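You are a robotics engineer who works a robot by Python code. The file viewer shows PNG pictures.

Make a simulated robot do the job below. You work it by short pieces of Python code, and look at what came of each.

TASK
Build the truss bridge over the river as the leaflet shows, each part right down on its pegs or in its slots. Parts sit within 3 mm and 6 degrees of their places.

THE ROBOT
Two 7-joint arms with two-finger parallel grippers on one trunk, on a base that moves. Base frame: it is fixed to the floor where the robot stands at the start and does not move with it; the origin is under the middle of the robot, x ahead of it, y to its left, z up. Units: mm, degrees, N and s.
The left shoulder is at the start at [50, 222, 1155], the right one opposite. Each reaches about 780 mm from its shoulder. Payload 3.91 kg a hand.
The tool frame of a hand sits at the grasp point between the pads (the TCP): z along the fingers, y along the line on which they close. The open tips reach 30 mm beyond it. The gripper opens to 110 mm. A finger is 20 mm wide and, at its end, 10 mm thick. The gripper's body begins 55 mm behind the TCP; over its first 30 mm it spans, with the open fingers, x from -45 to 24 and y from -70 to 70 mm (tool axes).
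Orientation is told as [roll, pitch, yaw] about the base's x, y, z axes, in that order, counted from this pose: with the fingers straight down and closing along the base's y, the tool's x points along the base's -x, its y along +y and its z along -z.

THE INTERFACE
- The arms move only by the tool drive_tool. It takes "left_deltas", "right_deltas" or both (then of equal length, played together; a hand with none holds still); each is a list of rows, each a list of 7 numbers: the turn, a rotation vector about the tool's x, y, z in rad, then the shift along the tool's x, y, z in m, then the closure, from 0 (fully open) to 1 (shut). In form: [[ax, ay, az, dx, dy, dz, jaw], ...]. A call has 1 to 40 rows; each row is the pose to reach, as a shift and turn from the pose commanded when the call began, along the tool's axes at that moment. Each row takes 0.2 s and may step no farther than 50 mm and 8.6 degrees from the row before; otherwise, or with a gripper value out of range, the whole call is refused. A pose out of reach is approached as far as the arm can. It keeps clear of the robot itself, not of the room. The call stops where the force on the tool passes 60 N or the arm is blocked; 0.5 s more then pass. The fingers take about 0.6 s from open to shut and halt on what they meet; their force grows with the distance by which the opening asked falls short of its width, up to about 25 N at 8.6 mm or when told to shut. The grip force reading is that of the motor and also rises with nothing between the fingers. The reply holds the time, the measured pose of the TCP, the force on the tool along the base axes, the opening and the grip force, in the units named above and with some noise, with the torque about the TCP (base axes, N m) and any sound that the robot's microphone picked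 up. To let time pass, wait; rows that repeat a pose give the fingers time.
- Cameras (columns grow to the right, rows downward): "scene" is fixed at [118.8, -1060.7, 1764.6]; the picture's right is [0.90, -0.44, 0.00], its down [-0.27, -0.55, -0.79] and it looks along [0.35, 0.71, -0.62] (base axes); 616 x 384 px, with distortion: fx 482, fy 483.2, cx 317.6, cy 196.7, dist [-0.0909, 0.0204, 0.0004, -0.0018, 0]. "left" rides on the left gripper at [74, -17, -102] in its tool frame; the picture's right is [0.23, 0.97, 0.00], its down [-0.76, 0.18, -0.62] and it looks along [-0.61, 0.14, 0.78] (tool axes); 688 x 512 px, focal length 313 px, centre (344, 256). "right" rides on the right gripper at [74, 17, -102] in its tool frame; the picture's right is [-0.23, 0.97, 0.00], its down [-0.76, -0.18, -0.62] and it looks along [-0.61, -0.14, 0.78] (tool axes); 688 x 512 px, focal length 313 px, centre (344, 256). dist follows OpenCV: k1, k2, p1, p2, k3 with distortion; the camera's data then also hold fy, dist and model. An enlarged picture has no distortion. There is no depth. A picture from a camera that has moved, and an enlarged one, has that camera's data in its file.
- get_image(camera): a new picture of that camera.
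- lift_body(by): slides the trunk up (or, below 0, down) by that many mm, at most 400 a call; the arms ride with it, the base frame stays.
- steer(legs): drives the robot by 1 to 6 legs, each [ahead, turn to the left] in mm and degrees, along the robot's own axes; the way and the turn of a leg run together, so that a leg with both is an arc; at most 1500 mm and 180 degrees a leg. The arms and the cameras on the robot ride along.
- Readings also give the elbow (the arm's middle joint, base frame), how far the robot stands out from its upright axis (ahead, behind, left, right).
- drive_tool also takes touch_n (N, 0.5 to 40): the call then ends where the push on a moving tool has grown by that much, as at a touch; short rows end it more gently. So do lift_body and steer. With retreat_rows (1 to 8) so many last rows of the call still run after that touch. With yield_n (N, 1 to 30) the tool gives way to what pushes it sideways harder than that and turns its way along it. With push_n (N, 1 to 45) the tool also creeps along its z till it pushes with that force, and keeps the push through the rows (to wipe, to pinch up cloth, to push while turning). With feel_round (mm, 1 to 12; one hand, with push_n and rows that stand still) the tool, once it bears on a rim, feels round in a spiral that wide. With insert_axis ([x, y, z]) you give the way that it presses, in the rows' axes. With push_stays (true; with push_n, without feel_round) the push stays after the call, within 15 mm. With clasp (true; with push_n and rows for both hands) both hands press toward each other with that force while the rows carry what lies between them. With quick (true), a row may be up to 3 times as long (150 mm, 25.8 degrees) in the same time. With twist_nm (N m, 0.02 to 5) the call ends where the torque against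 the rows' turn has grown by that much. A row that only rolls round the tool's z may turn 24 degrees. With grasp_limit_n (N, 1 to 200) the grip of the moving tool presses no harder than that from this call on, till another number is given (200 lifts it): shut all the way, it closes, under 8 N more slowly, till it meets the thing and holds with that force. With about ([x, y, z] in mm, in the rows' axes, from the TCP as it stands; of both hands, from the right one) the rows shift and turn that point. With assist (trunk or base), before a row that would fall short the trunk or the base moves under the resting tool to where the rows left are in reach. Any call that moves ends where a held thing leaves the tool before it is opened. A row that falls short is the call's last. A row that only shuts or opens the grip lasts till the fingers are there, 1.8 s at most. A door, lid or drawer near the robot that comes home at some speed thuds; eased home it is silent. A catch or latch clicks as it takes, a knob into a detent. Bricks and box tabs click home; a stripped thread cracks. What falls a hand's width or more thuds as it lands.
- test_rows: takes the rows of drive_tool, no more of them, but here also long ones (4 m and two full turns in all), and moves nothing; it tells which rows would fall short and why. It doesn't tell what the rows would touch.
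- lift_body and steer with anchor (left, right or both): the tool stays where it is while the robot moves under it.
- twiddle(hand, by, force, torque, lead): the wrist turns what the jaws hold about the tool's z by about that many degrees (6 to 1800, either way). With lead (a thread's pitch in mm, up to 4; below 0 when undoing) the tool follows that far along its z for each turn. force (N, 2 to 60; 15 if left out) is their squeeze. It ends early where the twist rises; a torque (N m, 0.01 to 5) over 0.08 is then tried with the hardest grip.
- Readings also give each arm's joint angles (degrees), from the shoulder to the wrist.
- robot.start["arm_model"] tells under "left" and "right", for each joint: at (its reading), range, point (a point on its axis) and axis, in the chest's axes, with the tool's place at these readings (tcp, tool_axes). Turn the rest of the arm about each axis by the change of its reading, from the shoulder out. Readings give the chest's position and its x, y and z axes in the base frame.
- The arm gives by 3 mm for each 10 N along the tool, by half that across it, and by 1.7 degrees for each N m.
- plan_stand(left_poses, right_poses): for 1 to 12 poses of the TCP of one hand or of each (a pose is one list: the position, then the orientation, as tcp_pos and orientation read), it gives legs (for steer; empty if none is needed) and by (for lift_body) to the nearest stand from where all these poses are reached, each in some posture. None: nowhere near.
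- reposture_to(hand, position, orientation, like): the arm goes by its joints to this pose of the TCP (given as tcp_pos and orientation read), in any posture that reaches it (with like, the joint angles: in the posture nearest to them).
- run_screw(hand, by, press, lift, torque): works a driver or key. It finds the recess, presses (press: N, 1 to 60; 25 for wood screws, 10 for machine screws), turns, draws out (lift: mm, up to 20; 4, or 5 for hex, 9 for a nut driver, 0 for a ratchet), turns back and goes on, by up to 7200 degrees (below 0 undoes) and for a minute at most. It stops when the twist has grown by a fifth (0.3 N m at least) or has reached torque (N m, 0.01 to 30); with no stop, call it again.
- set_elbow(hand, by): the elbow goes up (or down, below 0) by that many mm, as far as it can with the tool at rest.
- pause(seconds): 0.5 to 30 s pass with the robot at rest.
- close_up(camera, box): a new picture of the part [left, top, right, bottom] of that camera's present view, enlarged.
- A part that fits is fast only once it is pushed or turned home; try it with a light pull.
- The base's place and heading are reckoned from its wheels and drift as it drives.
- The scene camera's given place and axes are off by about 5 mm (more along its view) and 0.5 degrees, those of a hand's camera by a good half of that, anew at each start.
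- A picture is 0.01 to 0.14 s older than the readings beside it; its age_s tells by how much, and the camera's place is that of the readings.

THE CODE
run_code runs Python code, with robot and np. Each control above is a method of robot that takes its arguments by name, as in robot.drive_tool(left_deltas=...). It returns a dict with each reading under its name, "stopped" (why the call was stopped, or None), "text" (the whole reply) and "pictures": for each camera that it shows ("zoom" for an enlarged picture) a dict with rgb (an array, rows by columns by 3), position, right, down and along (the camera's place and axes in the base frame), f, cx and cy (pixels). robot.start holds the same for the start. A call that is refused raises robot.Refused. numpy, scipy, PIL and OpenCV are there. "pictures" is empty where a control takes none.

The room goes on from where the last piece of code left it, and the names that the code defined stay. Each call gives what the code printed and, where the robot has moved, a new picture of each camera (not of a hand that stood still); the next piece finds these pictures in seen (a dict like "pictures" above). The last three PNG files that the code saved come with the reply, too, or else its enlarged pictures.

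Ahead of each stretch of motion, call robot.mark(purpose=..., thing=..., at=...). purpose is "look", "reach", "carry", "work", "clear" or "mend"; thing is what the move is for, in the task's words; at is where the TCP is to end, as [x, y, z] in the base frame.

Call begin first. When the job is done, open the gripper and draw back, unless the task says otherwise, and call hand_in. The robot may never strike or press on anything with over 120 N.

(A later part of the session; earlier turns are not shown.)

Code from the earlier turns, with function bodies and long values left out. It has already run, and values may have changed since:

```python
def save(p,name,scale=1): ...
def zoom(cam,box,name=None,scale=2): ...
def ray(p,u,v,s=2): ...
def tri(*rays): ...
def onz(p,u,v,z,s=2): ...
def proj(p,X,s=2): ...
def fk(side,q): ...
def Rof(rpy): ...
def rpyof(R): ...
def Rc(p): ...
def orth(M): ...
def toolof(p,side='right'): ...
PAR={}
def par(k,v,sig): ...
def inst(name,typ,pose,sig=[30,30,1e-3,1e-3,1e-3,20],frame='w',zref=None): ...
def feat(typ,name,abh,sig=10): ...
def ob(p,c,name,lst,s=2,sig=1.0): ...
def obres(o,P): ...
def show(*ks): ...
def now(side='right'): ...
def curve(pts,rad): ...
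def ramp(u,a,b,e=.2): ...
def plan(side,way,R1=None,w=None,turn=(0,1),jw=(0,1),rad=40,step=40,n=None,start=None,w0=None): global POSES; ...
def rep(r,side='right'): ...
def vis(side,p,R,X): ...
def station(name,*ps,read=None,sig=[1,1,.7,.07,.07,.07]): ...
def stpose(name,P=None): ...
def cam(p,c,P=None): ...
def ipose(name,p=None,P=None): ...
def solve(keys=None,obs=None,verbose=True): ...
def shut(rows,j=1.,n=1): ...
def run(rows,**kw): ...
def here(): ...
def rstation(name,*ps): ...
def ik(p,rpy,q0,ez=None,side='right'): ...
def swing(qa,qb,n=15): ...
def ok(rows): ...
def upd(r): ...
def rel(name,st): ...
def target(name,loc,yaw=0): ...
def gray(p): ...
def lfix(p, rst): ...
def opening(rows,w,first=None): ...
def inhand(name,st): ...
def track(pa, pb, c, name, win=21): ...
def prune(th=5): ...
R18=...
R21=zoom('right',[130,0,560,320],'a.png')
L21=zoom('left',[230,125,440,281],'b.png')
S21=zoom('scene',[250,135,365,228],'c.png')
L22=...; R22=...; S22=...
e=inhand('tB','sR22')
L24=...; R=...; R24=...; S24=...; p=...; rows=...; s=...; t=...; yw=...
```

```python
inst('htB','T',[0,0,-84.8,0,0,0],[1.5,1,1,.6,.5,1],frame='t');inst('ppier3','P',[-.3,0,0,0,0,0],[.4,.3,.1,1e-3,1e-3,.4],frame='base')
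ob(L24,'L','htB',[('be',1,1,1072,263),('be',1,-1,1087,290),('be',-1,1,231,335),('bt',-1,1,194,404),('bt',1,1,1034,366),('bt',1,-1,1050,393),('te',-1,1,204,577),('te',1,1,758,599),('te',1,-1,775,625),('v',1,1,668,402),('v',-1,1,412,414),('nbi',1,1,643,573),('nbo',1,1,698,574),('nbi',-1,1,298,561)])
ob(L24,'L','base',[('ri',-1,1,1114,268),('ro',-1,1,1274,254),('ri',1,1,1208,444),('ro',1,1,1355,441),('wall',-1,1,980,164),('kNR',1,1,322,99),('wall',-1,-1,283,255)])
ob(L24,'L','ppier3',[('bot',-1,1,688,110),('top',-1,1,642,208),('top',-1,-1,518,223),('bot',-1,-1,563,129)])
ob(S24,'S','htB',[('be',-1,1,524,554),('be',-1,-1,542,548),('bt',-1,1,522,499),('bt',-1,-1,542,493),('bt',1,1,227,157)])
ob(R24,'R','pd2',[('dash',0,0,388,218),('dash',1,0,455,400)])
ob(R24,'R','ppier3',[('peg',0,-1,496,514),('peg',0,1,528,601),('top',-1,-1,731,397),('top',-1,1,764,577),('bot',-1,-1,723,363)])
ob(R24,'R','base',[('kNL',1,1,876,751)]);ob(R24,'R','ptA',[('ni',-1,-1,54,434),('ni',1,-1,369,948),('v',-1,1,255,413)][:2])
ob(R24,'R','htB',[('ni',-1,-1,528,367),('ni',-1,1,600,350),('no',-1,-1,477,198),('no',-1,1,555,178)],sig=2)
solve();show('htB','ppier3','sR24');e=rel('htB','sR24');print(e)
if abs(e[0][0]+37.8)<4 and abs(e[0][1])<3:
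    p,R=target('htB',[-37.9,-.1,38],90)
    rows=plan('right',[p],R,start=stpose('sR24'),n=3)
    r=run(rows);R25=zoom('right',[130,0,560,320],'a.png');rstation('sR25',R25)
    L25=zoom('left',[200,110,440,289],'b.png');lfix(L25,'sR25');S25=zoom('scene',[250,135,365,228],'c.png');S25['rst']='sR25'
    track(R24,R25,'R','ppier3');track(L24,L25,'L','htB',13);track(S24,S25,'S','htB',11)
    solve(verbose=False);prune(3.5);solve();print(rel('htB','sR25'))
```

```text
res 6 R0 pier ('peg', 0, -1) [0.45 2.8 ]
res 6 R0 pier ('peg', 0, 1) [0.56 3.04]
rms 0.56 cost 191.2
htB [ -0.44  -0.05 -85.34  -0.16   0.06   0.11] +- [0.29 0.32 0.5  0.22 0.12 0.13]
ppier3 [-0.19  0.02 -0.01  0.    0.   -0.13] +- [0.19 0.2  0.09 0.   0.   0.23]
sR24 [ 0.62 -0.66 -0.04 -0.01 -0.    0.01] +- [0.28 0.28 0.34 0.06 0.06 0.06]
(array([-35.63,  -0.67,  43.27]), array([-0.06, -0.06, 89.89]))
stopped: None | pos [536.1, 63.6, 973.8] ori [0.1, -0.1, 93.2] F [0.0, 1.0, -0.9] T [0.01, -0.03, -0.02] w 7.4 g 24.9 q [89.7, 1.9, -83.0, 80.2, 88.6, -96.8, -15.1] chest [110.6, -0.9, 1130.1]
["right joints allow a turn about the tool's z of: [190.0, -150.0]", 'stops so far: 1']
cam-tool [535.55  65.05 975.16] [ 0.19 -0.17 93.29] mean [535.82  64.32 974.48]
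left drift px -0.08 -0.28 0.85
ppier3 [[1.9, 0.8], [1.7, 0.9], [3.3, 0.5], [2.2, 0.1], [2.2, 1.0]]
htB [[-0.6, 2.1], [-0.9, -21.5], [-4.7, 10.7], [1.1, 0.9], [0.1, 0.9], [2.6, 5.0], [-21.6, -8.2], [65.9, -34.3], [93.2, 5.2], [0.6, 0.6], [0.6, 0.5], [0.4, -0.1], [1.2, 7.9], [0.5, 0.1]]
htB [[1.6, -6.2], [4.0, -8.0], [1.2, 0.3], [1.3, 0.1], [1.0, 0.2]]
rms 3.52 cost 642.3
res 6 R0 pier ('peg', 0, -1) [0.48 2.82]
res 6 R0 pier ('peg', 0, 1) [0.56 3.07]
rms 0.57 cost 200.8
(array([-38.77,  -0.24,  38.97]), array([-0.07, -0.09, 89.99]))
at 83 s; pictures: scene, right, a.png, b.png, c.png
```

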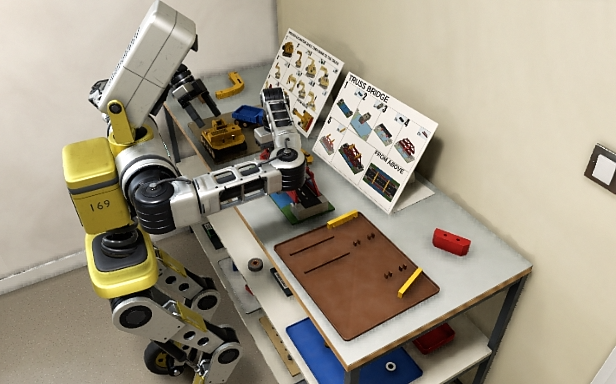

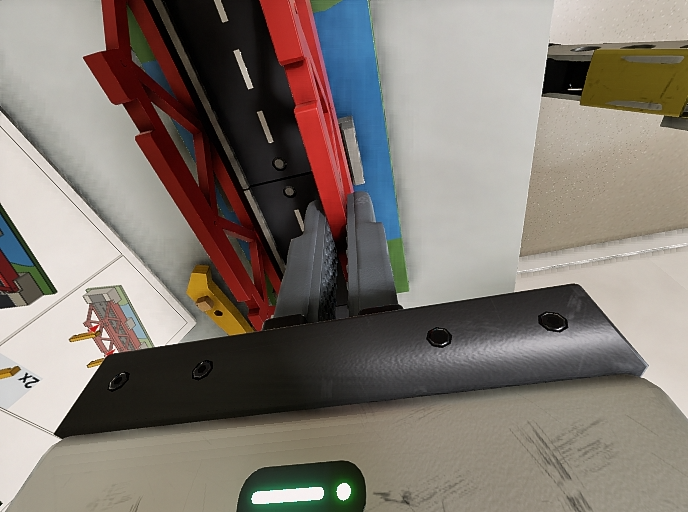

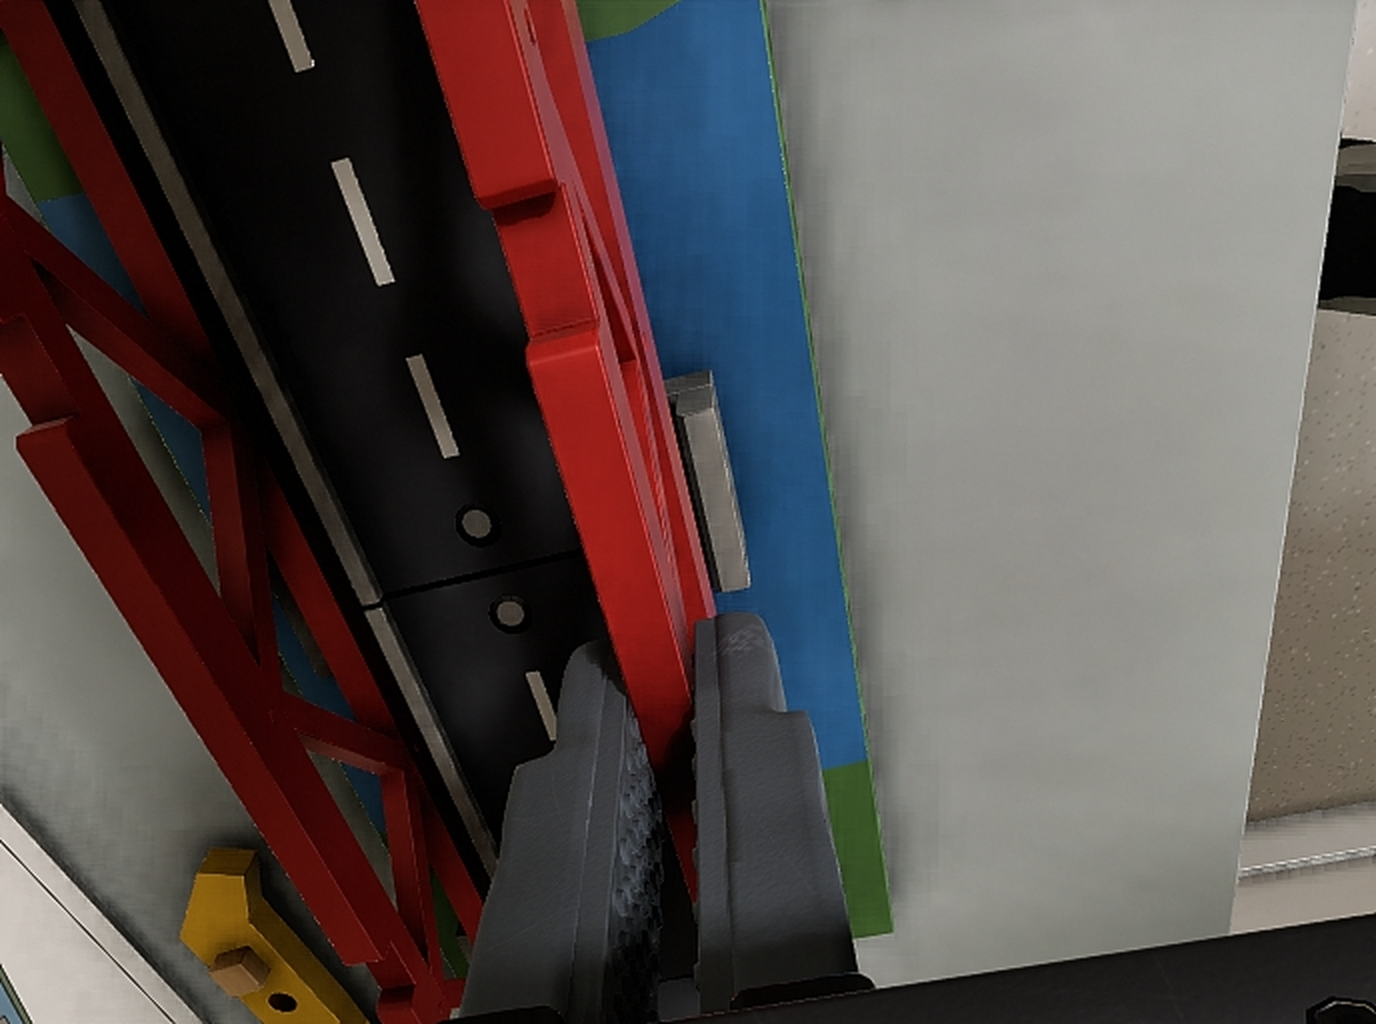

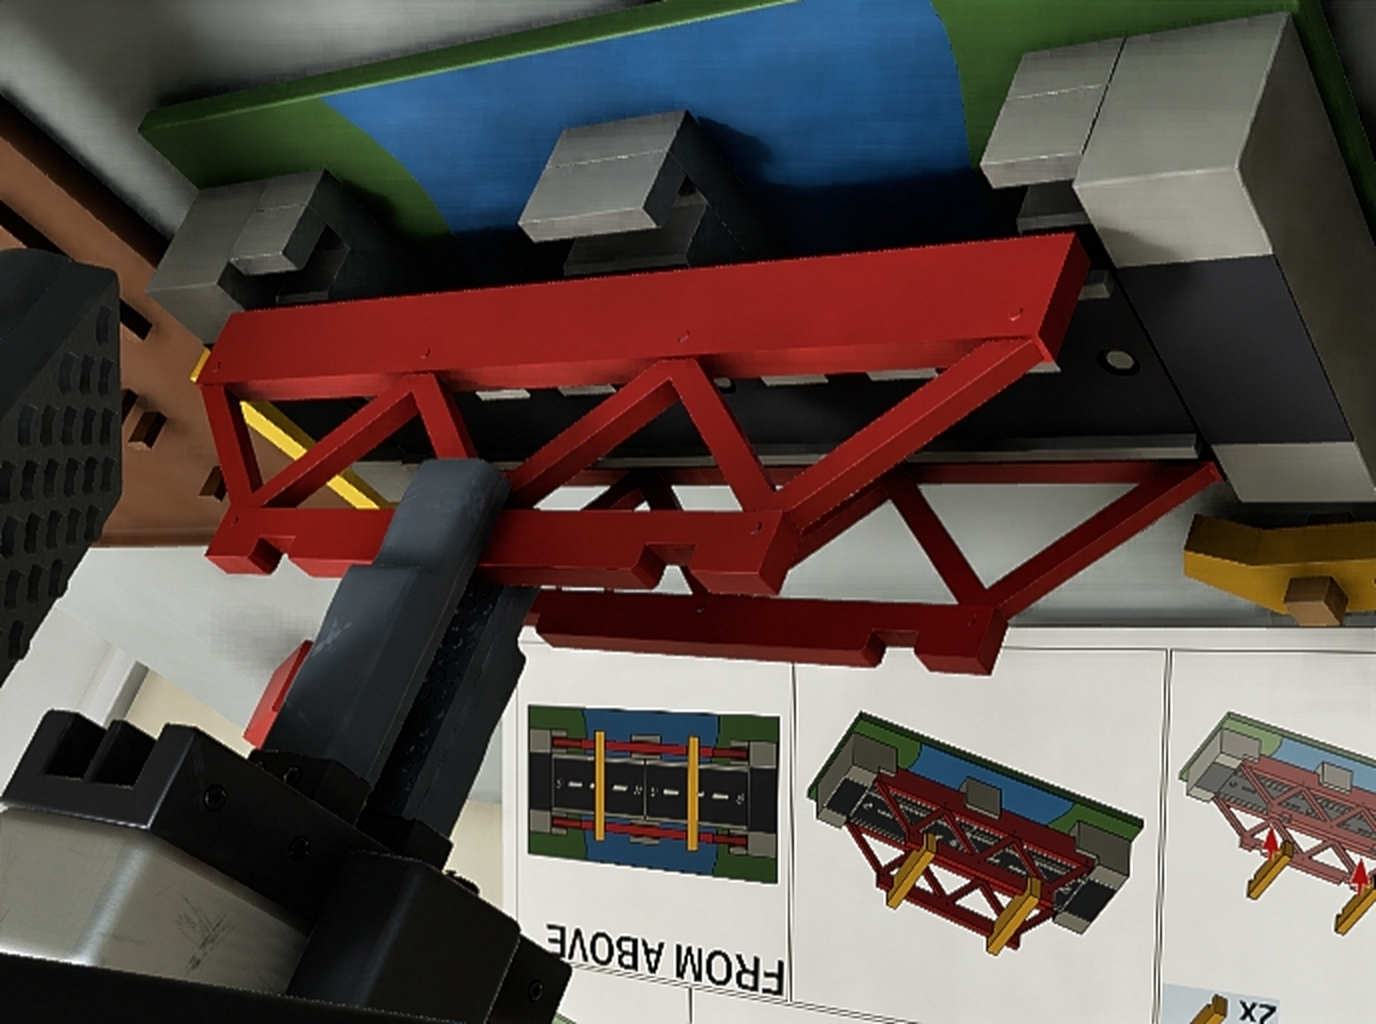

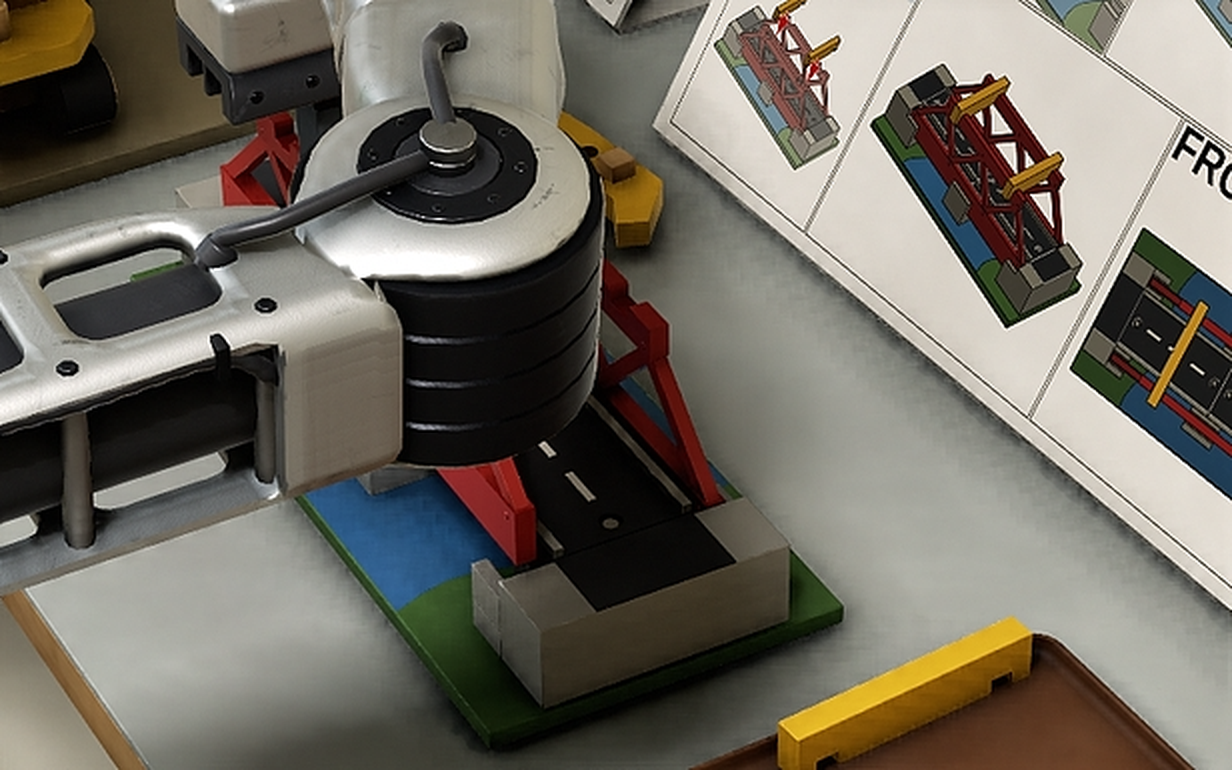

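```python
p,R=target('htB',[-38.15,-.05,11.9],90)
rows=plan('right',[p+[0,0,24.8],p+[0,0,-4]],R,turn=(0,.1),rad=1,step=2.5,start=stpose('sR25'))
r=run(rows,touch_n=4);print(p)
R26=zoom('right',[0,0,430,320],'a.png');rstation('sR26',R26)
L26=zoom('left',[200,110,440,289],'b.png');lfix(L26,'sR26');S26=zoom('scene',[315,195,375,240],'c.png');S26['rst']='sR26'
```

```text
stopped: stopped in row 14 (right hand): the force on the tool changed by as much as was asked; the commanded pose now lies on the row's line, as far along as the tool got | pos [538.4, 64.8, 947.5] ori [0.1, 0.0, 93.1] F [0.0, -0.7, 0.0] T [-0.05, -0.02, 0.0] w 7.4 g 25.1 q [87.0, 1.9, -84.7, 80.2, 86.2, -94.7, -15.2] chest [110.5, -0.9, 1130.0]
["right joints allow a turn about the tool's z of: [190.0, -150.0]", 'stops so far: 1', "stopped in row 14 (right hand): the force on the tool changed by as much as was asked; the commanded pose now lies on the row's line, as far along as the tool got"]
cam-tool [535.83  65.64 948.11] [ 0.08  0.13 93.33] mean [537.11  65.22 947.8 ]
[537.19  64.35 947.27]
left drift px -0.15 -0.09 0.91
at 86 s; pictures: scene, right, a.png, b.png, c.png
```

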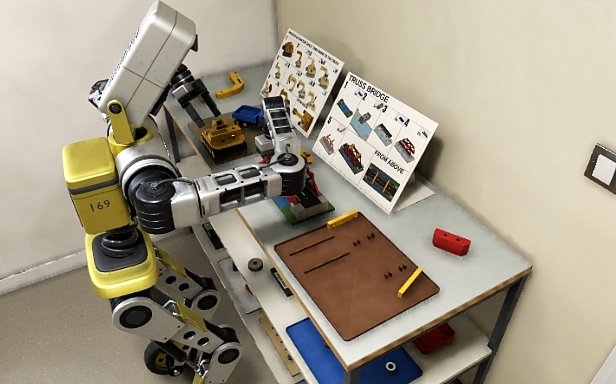

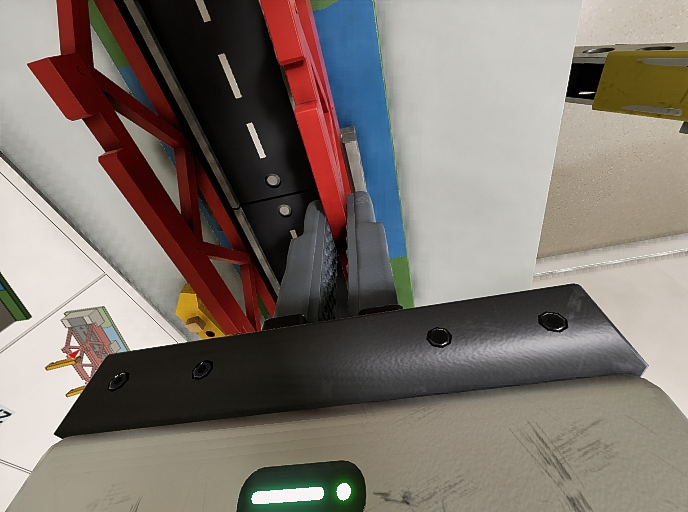

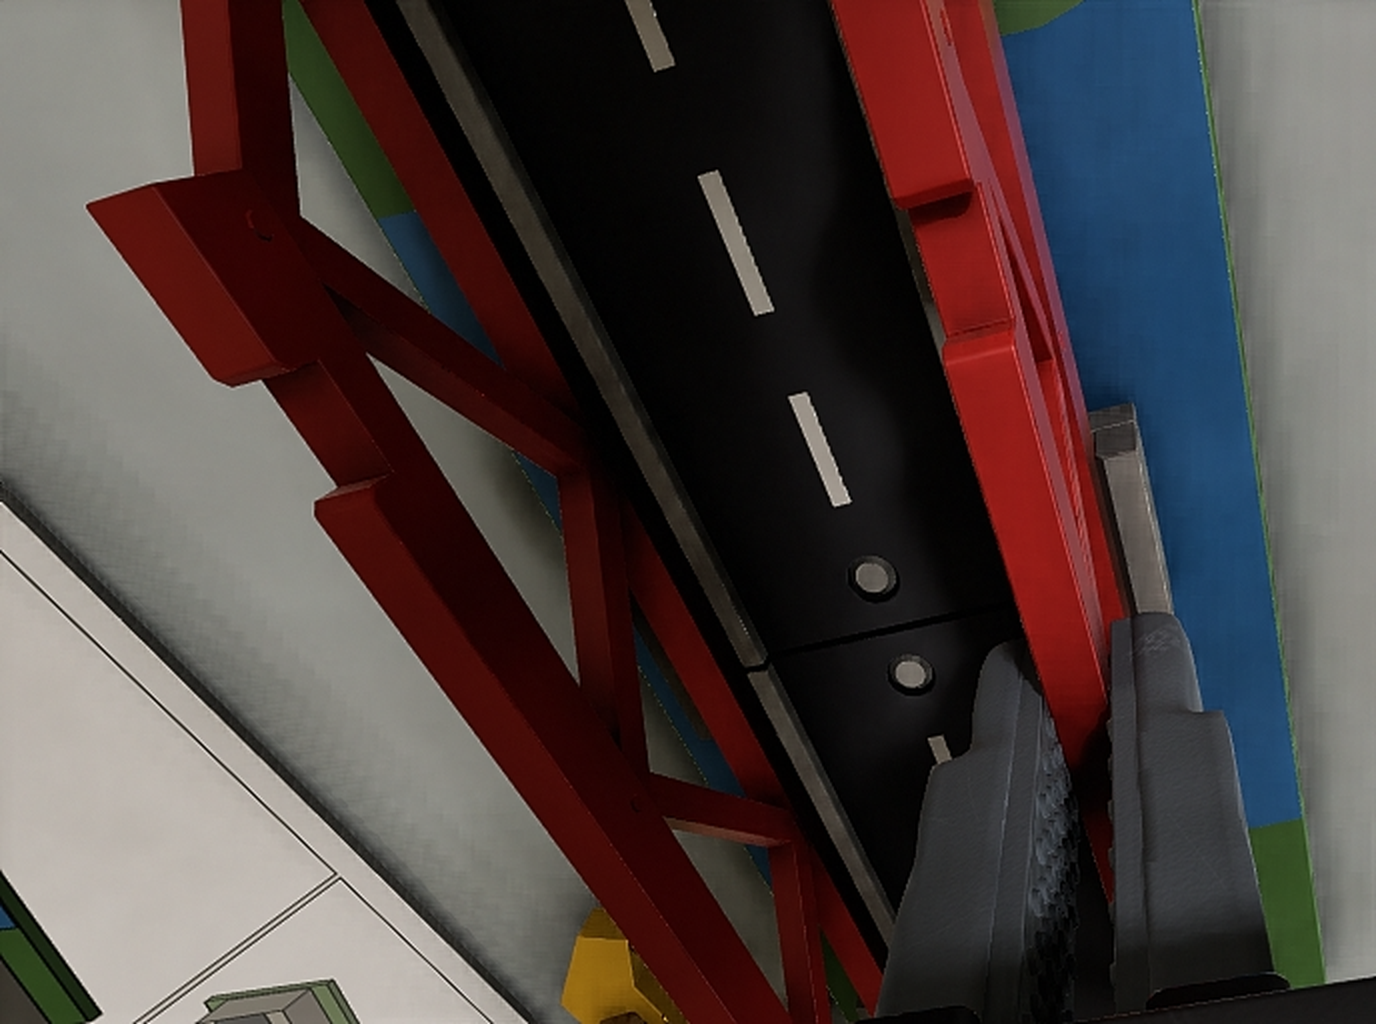

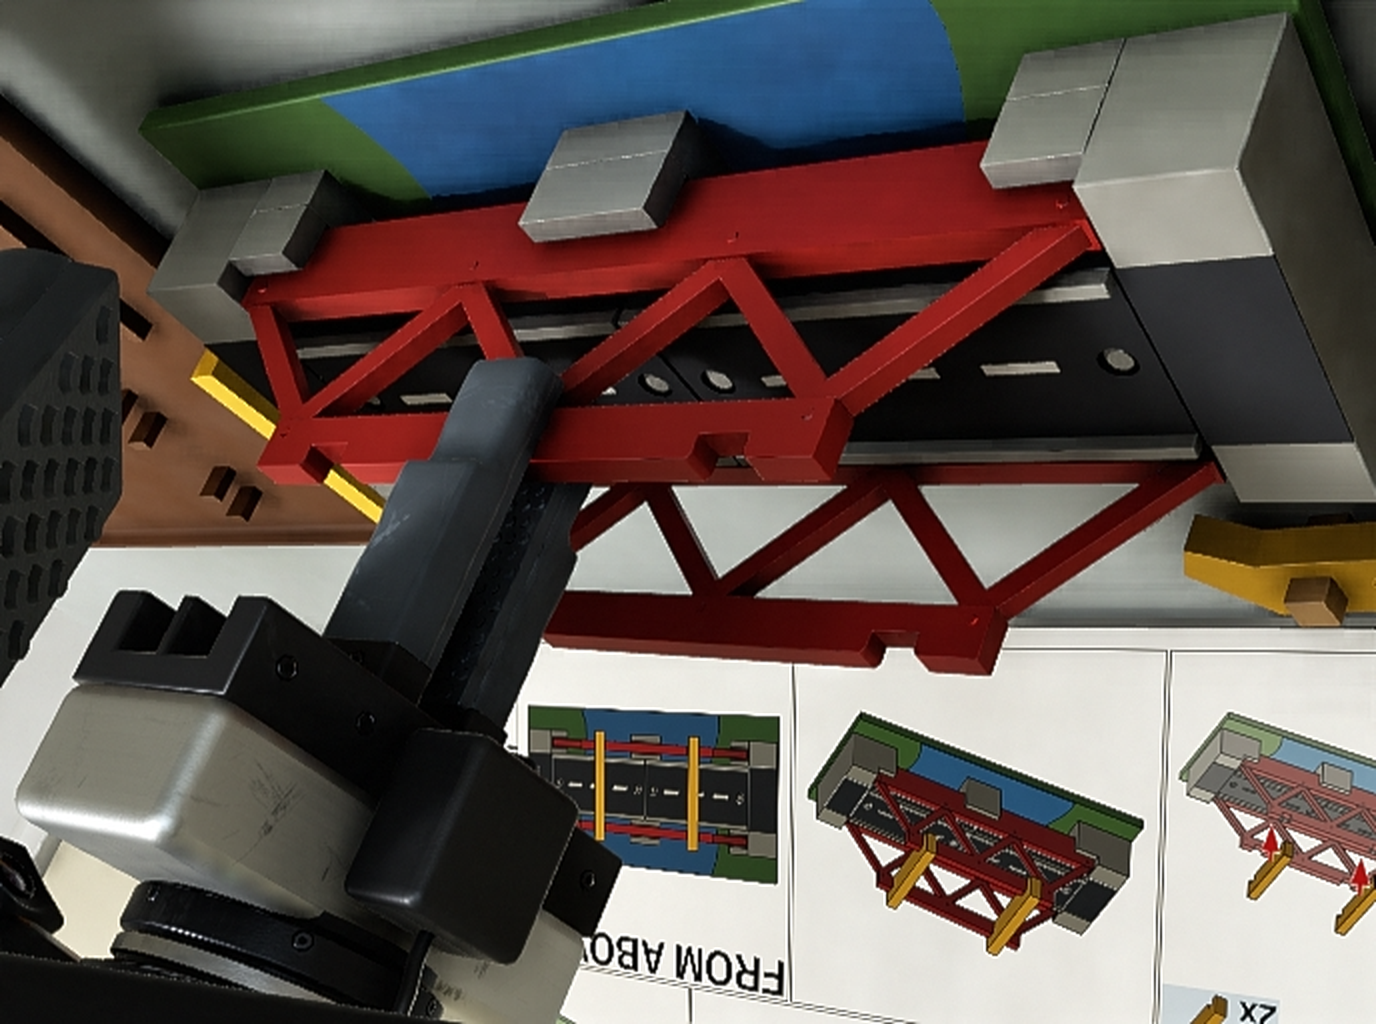

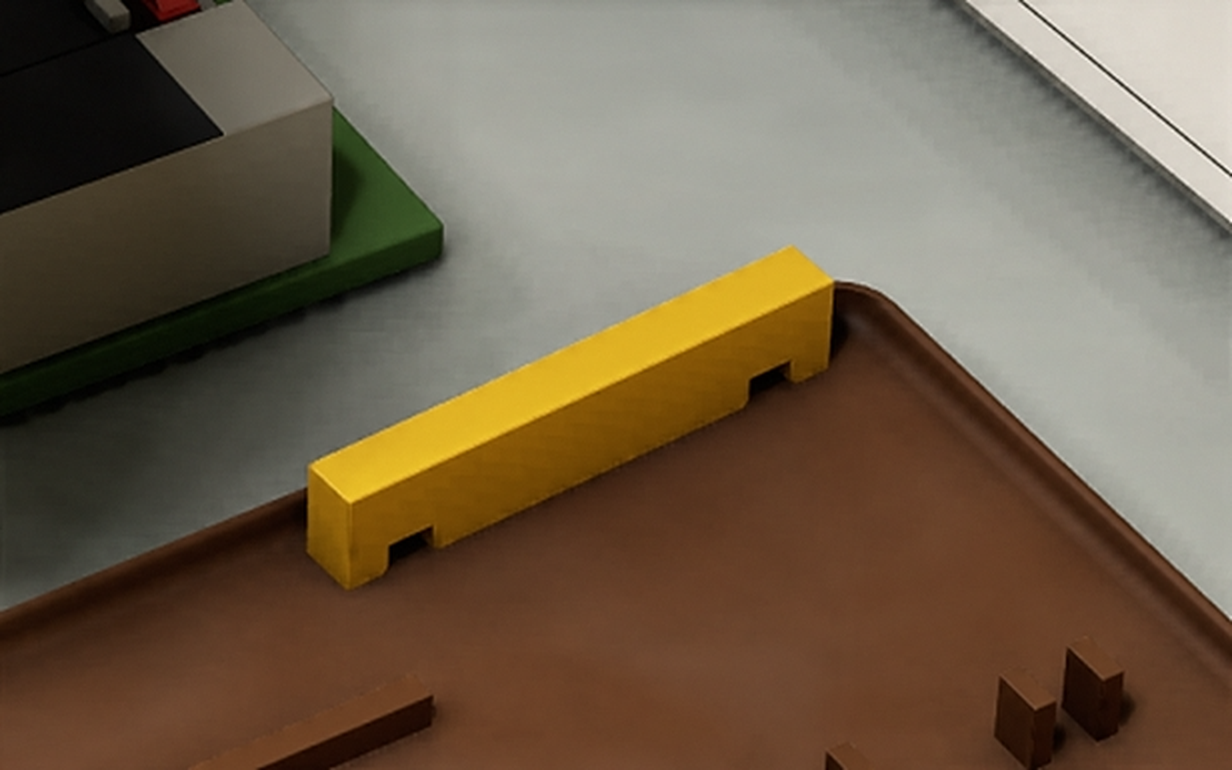

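```python
feat('C','ni',[33.3,5.65,5],[5,.2,5]);feat('C','no',[42.2,5.65,5],[5,.2,5])
ob(S26,'S','b1',[('top',-1,1,308,466),('top',-1,-1,351,501),('top',1,-1,834,280),('top',1,1,791,245),('bot',-1,-1,350,590),('bot',-1,1,307,553),('bot',1,-1,829,368),('no',-1,-1,388,545),('ni',-1,-1,433,525),('ni',1,-1,749,379),('no',1,-1,791,360)])
ob(R26,'R','ptA',[('te',-1,-1,86,206),('te',-1,1,153,183),('ni',-1,-1,314,516),('nbi',-1,1,392,474),('nbo',-1,1,317,360),('nbi',-1,-1,337,487)],sig=1.5)
ob(R26,'R','ppier3',[('peg',0,-1,872,577),('peg',0,1,910,674),('bot',-1,-1,1133,402)]);ob(R26,'R','base',[('kFR',1,1,381,219),('kNL',1,1,1300,820)])
solve();show('b1','C.ni','C.no','C.top','T.nbi','T.nbo','ptA');print(rel('htB','sR26'))
c=cam(R18,'R')
for z in (846,850,854): print('rim',onz(c,893,600,z),onz(c,928,850,z),onz(cam(S26,'S'),200,533,z))
s=here()
robot.mark(purpose='clear',thing='second truss',at=[537,64,1000])
r=run([[0,0,0,0,0,0,1-30/110]])
t,_=ipose('b1');yw=PAR['b1'][5]
robot.mark(purpose='reach',thing='cross beam',at=[float(t[0]),float(t[1]),881])
rows=plan('right',[[s[0][0],s[0][1],1008],[t[0],t[1],1000],[t[0],t[1],908]],[0,0,yw],w=24,rad=[(35,50),(70,60)],turn=(.13,.85),jw=(.3,.7),start=s)
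if ok(rows):
    r=run(rows);R27=zoom('right',[200,30,580,313],'a.png');rstation('sR27',R27);print(r['right_elbow'])
    L27=zoom('left',[220,120,430,276],'b.png');lfix(L27,'sR27');S27=zoom('scene',[245,135,360,228],'c.png')
```

```text
res 6 R0 pier ('peg', 0, -1) [0.49 2.85]
res 6 R0 pier ('peg', 0, 1) [0.57 3.1 ]
rms 0.57 cost 207.1
b1 [ 649.6  -148.22    0.      0.      0.      8.41] +- [0.28 0.28 0.   0.   0.   0.15]
C.ni [33.33  5.68  5.66] +- [0.28 0.18 0.38]
C.no [42.46  5.66  5.63] +- [0.28 0.18 0.38]
C.top [50.77  5.72 19.42] +- [0.13 0.1  0.19]
T.nbi [53.39  3.62 69.57] +- [0.14 0.17 0.22]
T.nbo [66.25  3.26 69.1 ] +- [0.16 0.23 0.26]
ptA [38.35 -0.4  11.83 -0.36  0.1  89.89] +- [0.46 0.22 0.24 0.38 0.11 0.13]
(array([-38.02,   0.28,  12.52]), array([-0.13,  0.13, 89.96]))
rim [ 597.94 -144.33  846.  ] [ 664.72 -136.35  846.  ] [ 583.32 -139.96  846.  ]
rim [ 595.89 -144.95  850.  ] [ 661.21 -137.14  850.  ] [ 581.32 -143.99  850.  ]
rim [ 593.83 -145.57  854.  ] [ 657.71 -137.93  854.  ] [ 579.32 -148.02  854.  ]
stopped: None | pos [538.4, 64.8, 947.5] ori [0.1, 0.0, 93.1] F [0.5, -0.3, 0.5] T [0.02, 0.01, 0.0] w 29.4 g 0.0 q [87.0, 1.9, -84.7, 80.2, 86.2, -94.7, -15.2] chest [110.5, -0.9, 1130.1]
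['left_mean force: [0.19, 0.01, 0.01]', 'right_mean force: [0.19, 0.01, 0.31]', "right joints allow a turn about the tool's z of: [190.0, -150.0]", 'stops so far: 1']
cam-tool [535.83  65.62 948.09] [ 0.08  0.14 93.33] mean [537.12  65.21 947.8 ]
stopped: None | pos [651.4, -149.8, 908.8] ori [-0.3, -0.2, 8.5] F [-0.4, -0.7, -0.9] T [-0.01, 0.01, -0.02] w 23.1 g 0.1 q [82.2, 26.9, -82.9, 72.5, 82.1, -91.3, 36.5] chest [110.6, -0.9, 1130.1]
["right joints allow a turn about the tool's z of: [130.0, -200.0]", 'stops so far: 1']
cam-tool [ 651.77 -149.99  908.4 ] [-0.17 -0.27  8.63] mean [ 651.59 -149.89  908.6 ]
[432.7, -340.8, 1093.9]
left drift px -0.09 -0.11 0.91
at 91 s; pictures: scene, right, a.png, b.png, c.png
```

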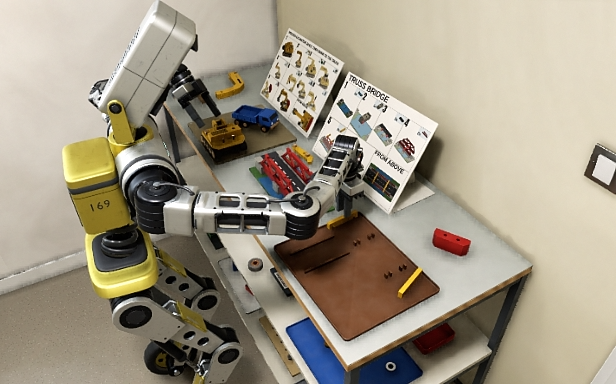

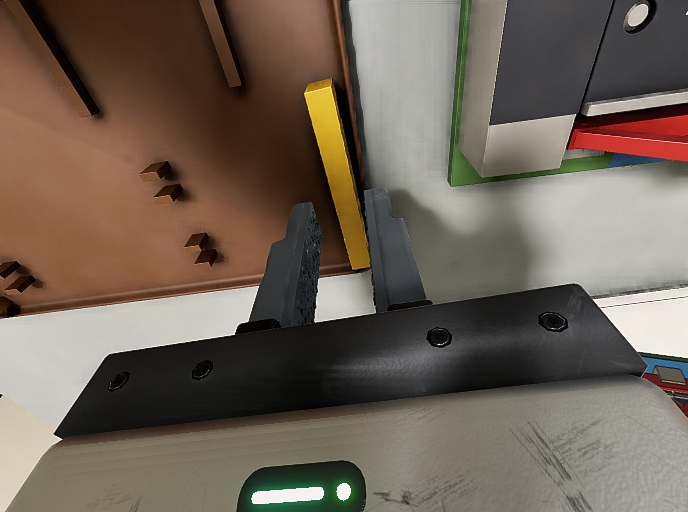

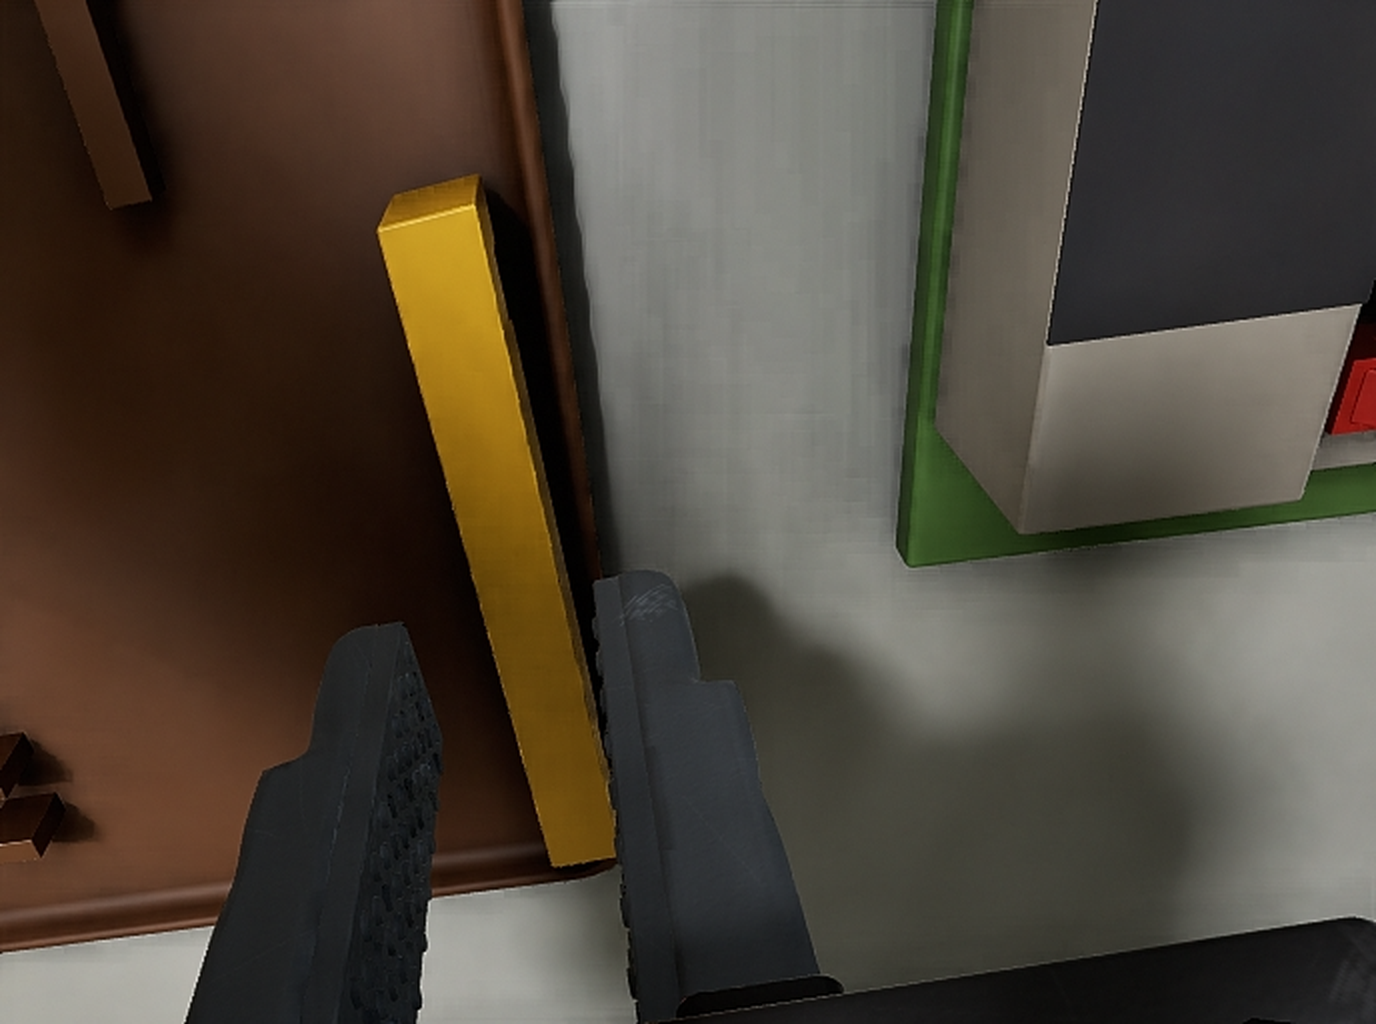

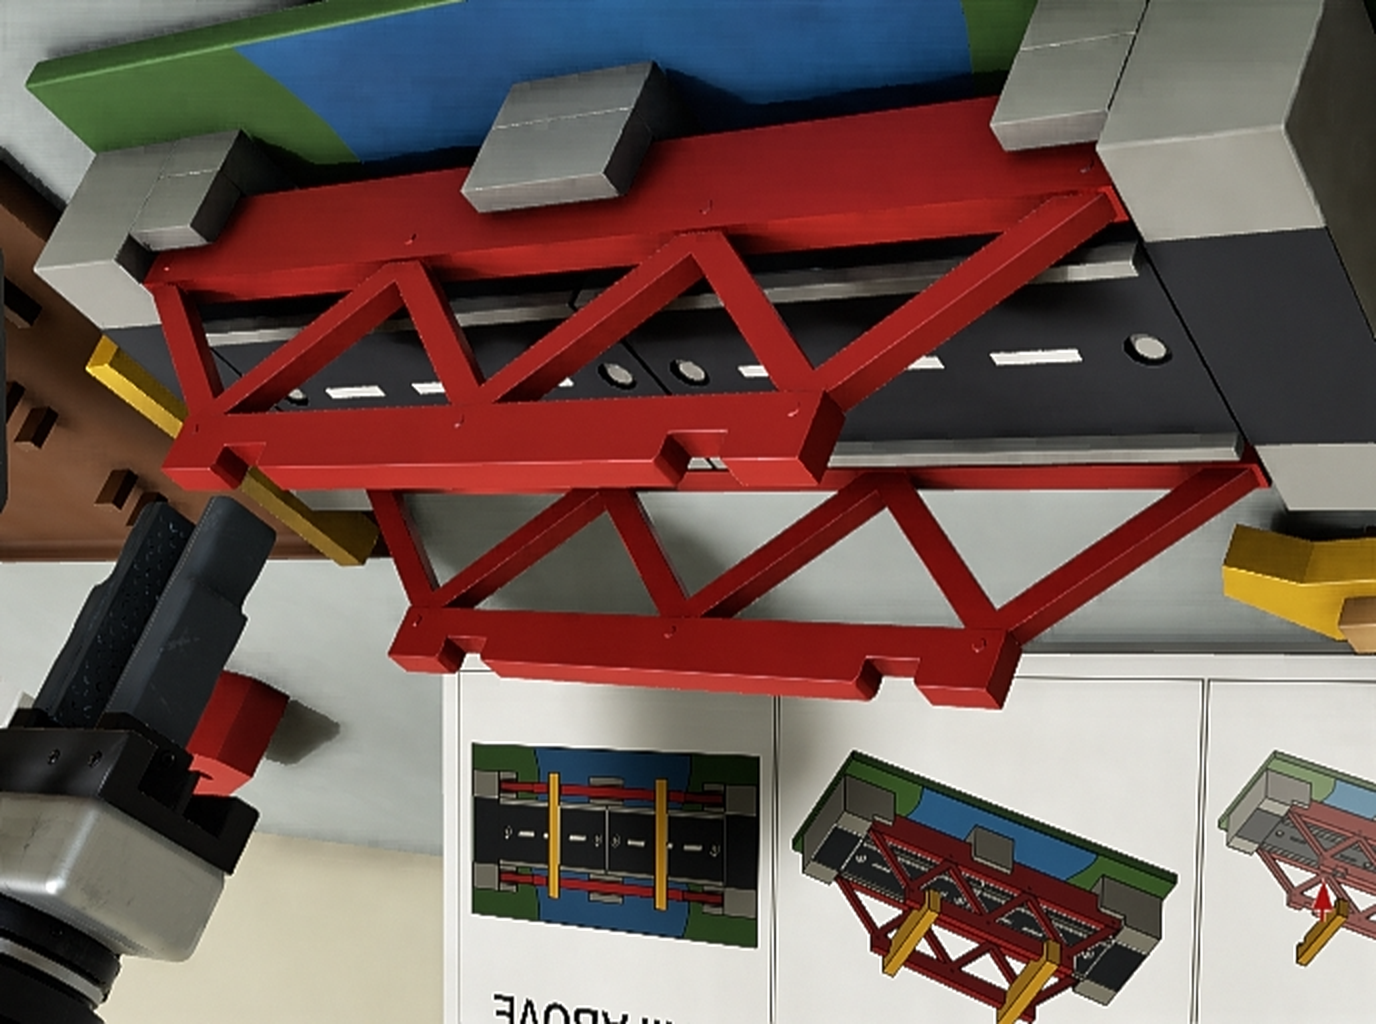

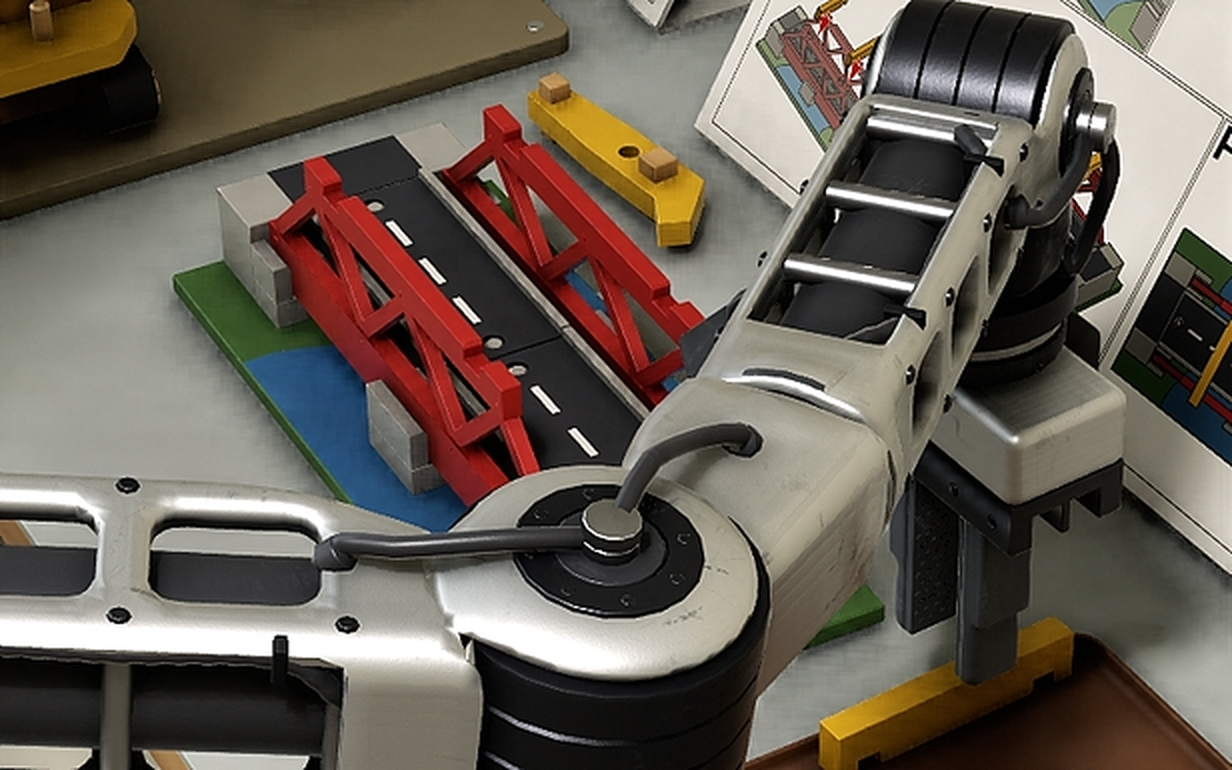

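```python
ob(R27,'R','b1',[('top',-1,-1,377,231),('top',-1,1,475,205),('top',1,-1,551,867),('bot',-1,1,479,173),('bot',-1,-1,392,196)])
ob(R27,'R','base',[('ro',1,-1,1046,345),('ri',1,-1,1362,303),('ao',1,-1,1020,535),('aob',1,-1,935,429)])
inst('ptB','T',[-37.8,0,11.9,0,0,90],[1,1,1,2,.5,1],frame='base')
ob(L27,'L','ptB',[('bt',-1,1,143,283),('bt',1,1,1111,186),('bt',1,-1,1127,219),('te',-1,1,162,466),('te',1,1,798,455),('te',1,-1,816,484),('v',1,1,691,249),('v',-1,1,397,277),('nbi',1,1,671,433),('nbo',1,1,729,430),('nbi',-1,1,267,443),('nbo',-1,1,224,445)])
ob(L27,'L','ptA',[('te',-1,1,387,654),('te',1,1,988,686),('te',1,-1,1002,709),('nbi',1,1,868,658),('nbo',1,1,922,659),('nbi',-1,1,488,638),('nbo',-1,1,447,635)])
ob(S27,'S','ptB',[('te',1,1,303,161),('te',1,-1,322,156),('te',-1,1,502,391),('te',-1,-1,521,385)])
solve();e=inhand('b1','sR27');print(e);show('ptA','ptB')
if np.abs(e[0][:2]).max()<5:
    t,_=ipose('b1');yw=PAR['b1'][5]
    rows=plan('right',[t+[0,0,54],t+[0,0,38.5]],[0,0,yw],rad=6,step=13,start=stpose('sR27'))
    r=run(shut(rows));R28=zoom('right',[200,30,580,313]);rstation('sR28',R28)
    if 10<r['right_width']<13:
        inst('hb1','C',[0,0,-38.5,0,0,0],[2,1,2,.6,1,1],frame='t')
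        p,R=target('hb1',[0,-59.8,87.3+8],0)
        robot.mark(purpose='carry',thing='cross beam',at=[float(p[0]),float(p[1]),float(p[2]-19)])
        s=here()
        rows=plan('right',[[s[0][0],s[0][1],1015],[p[0],p[1],1012],p],R,rad=[(70,60),(45,25)],turn=(.15,.88),start=s)
        if ok(rows):
            r=run(rows);R29=zoom('right',[200,30,600,328],'a.png');rstation('sR29',R29)
            L29=zoom('left',[225,150,385,269],'b.png');lfix(L29,'sR29')
            S29=zoom('scene',[250,125,350,200],'c.png');S29['rst']='sR29'
```

```text
res 6 R0 pier ('peg', 0, -1) [0.47 2.85]
res 6 R0 pier ('peg', 0, 1) [0.56 3.1 ]
rms 0.58 cost 220.5
(array([ -1.5 ,   1.25, -64.93]), array([ 0.21,  0.22, -0.23]))
ptA [38.4  -0.39 11.77 -0.36  0.13 89.86] +- [0.44 0.21 0.22 0.36 0.1  0.12]
ptB [-38.02   0.34  11.77   0.14  -0.    89.87] +- [0.39 0.3  0.25 0.32 0.11 0.11]
stopped: None | pos [650.0, -147.8, 883.0] ori [0.0, 0.3, 8.6] F [-0.2, -0.6, -0.3] T [0.03, 0.0, 0.01] w 10.9 g 24.7 q [79.5, 26.4, -83.4, 71.5, 80.7, -88.9, 36.1] chest [110.5, -0.9, 1130.1]
["right joints allow a turn about the tool's z of: [140.0, -200.0]", 'stops so far: 1']
cam-tool [ 649.72 -148.22  881.98] [-0.05  0.26  8.7 ] mean [ 649.86 -148.01  882.49]
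stopped: None | pos [578.5, 5.5, 984.1] ori [0.1, -0.2, 3.4] F [0.6, 0.1, -0.3] T [-0.01, -0.02, -0.01] w 10.9 g 25.6 q [89.6, 9.7, -80.6, 79.0, 87.6, -99.0, 65.7] chest [110.9, -0.1, 1128.8]
["right joints allow a turn about the tool's z of: [110.0, -230.0]", 'stops so far: 1']
cam-tool [577.63   5.93 983.92] [ 0.08 -0.19  3.42] mean [578.06   5.71 984.01]
left drift px 0.1 -0.21 0.88
at 95 s; pictures: scene, right, a.png, b.png, c.png
```

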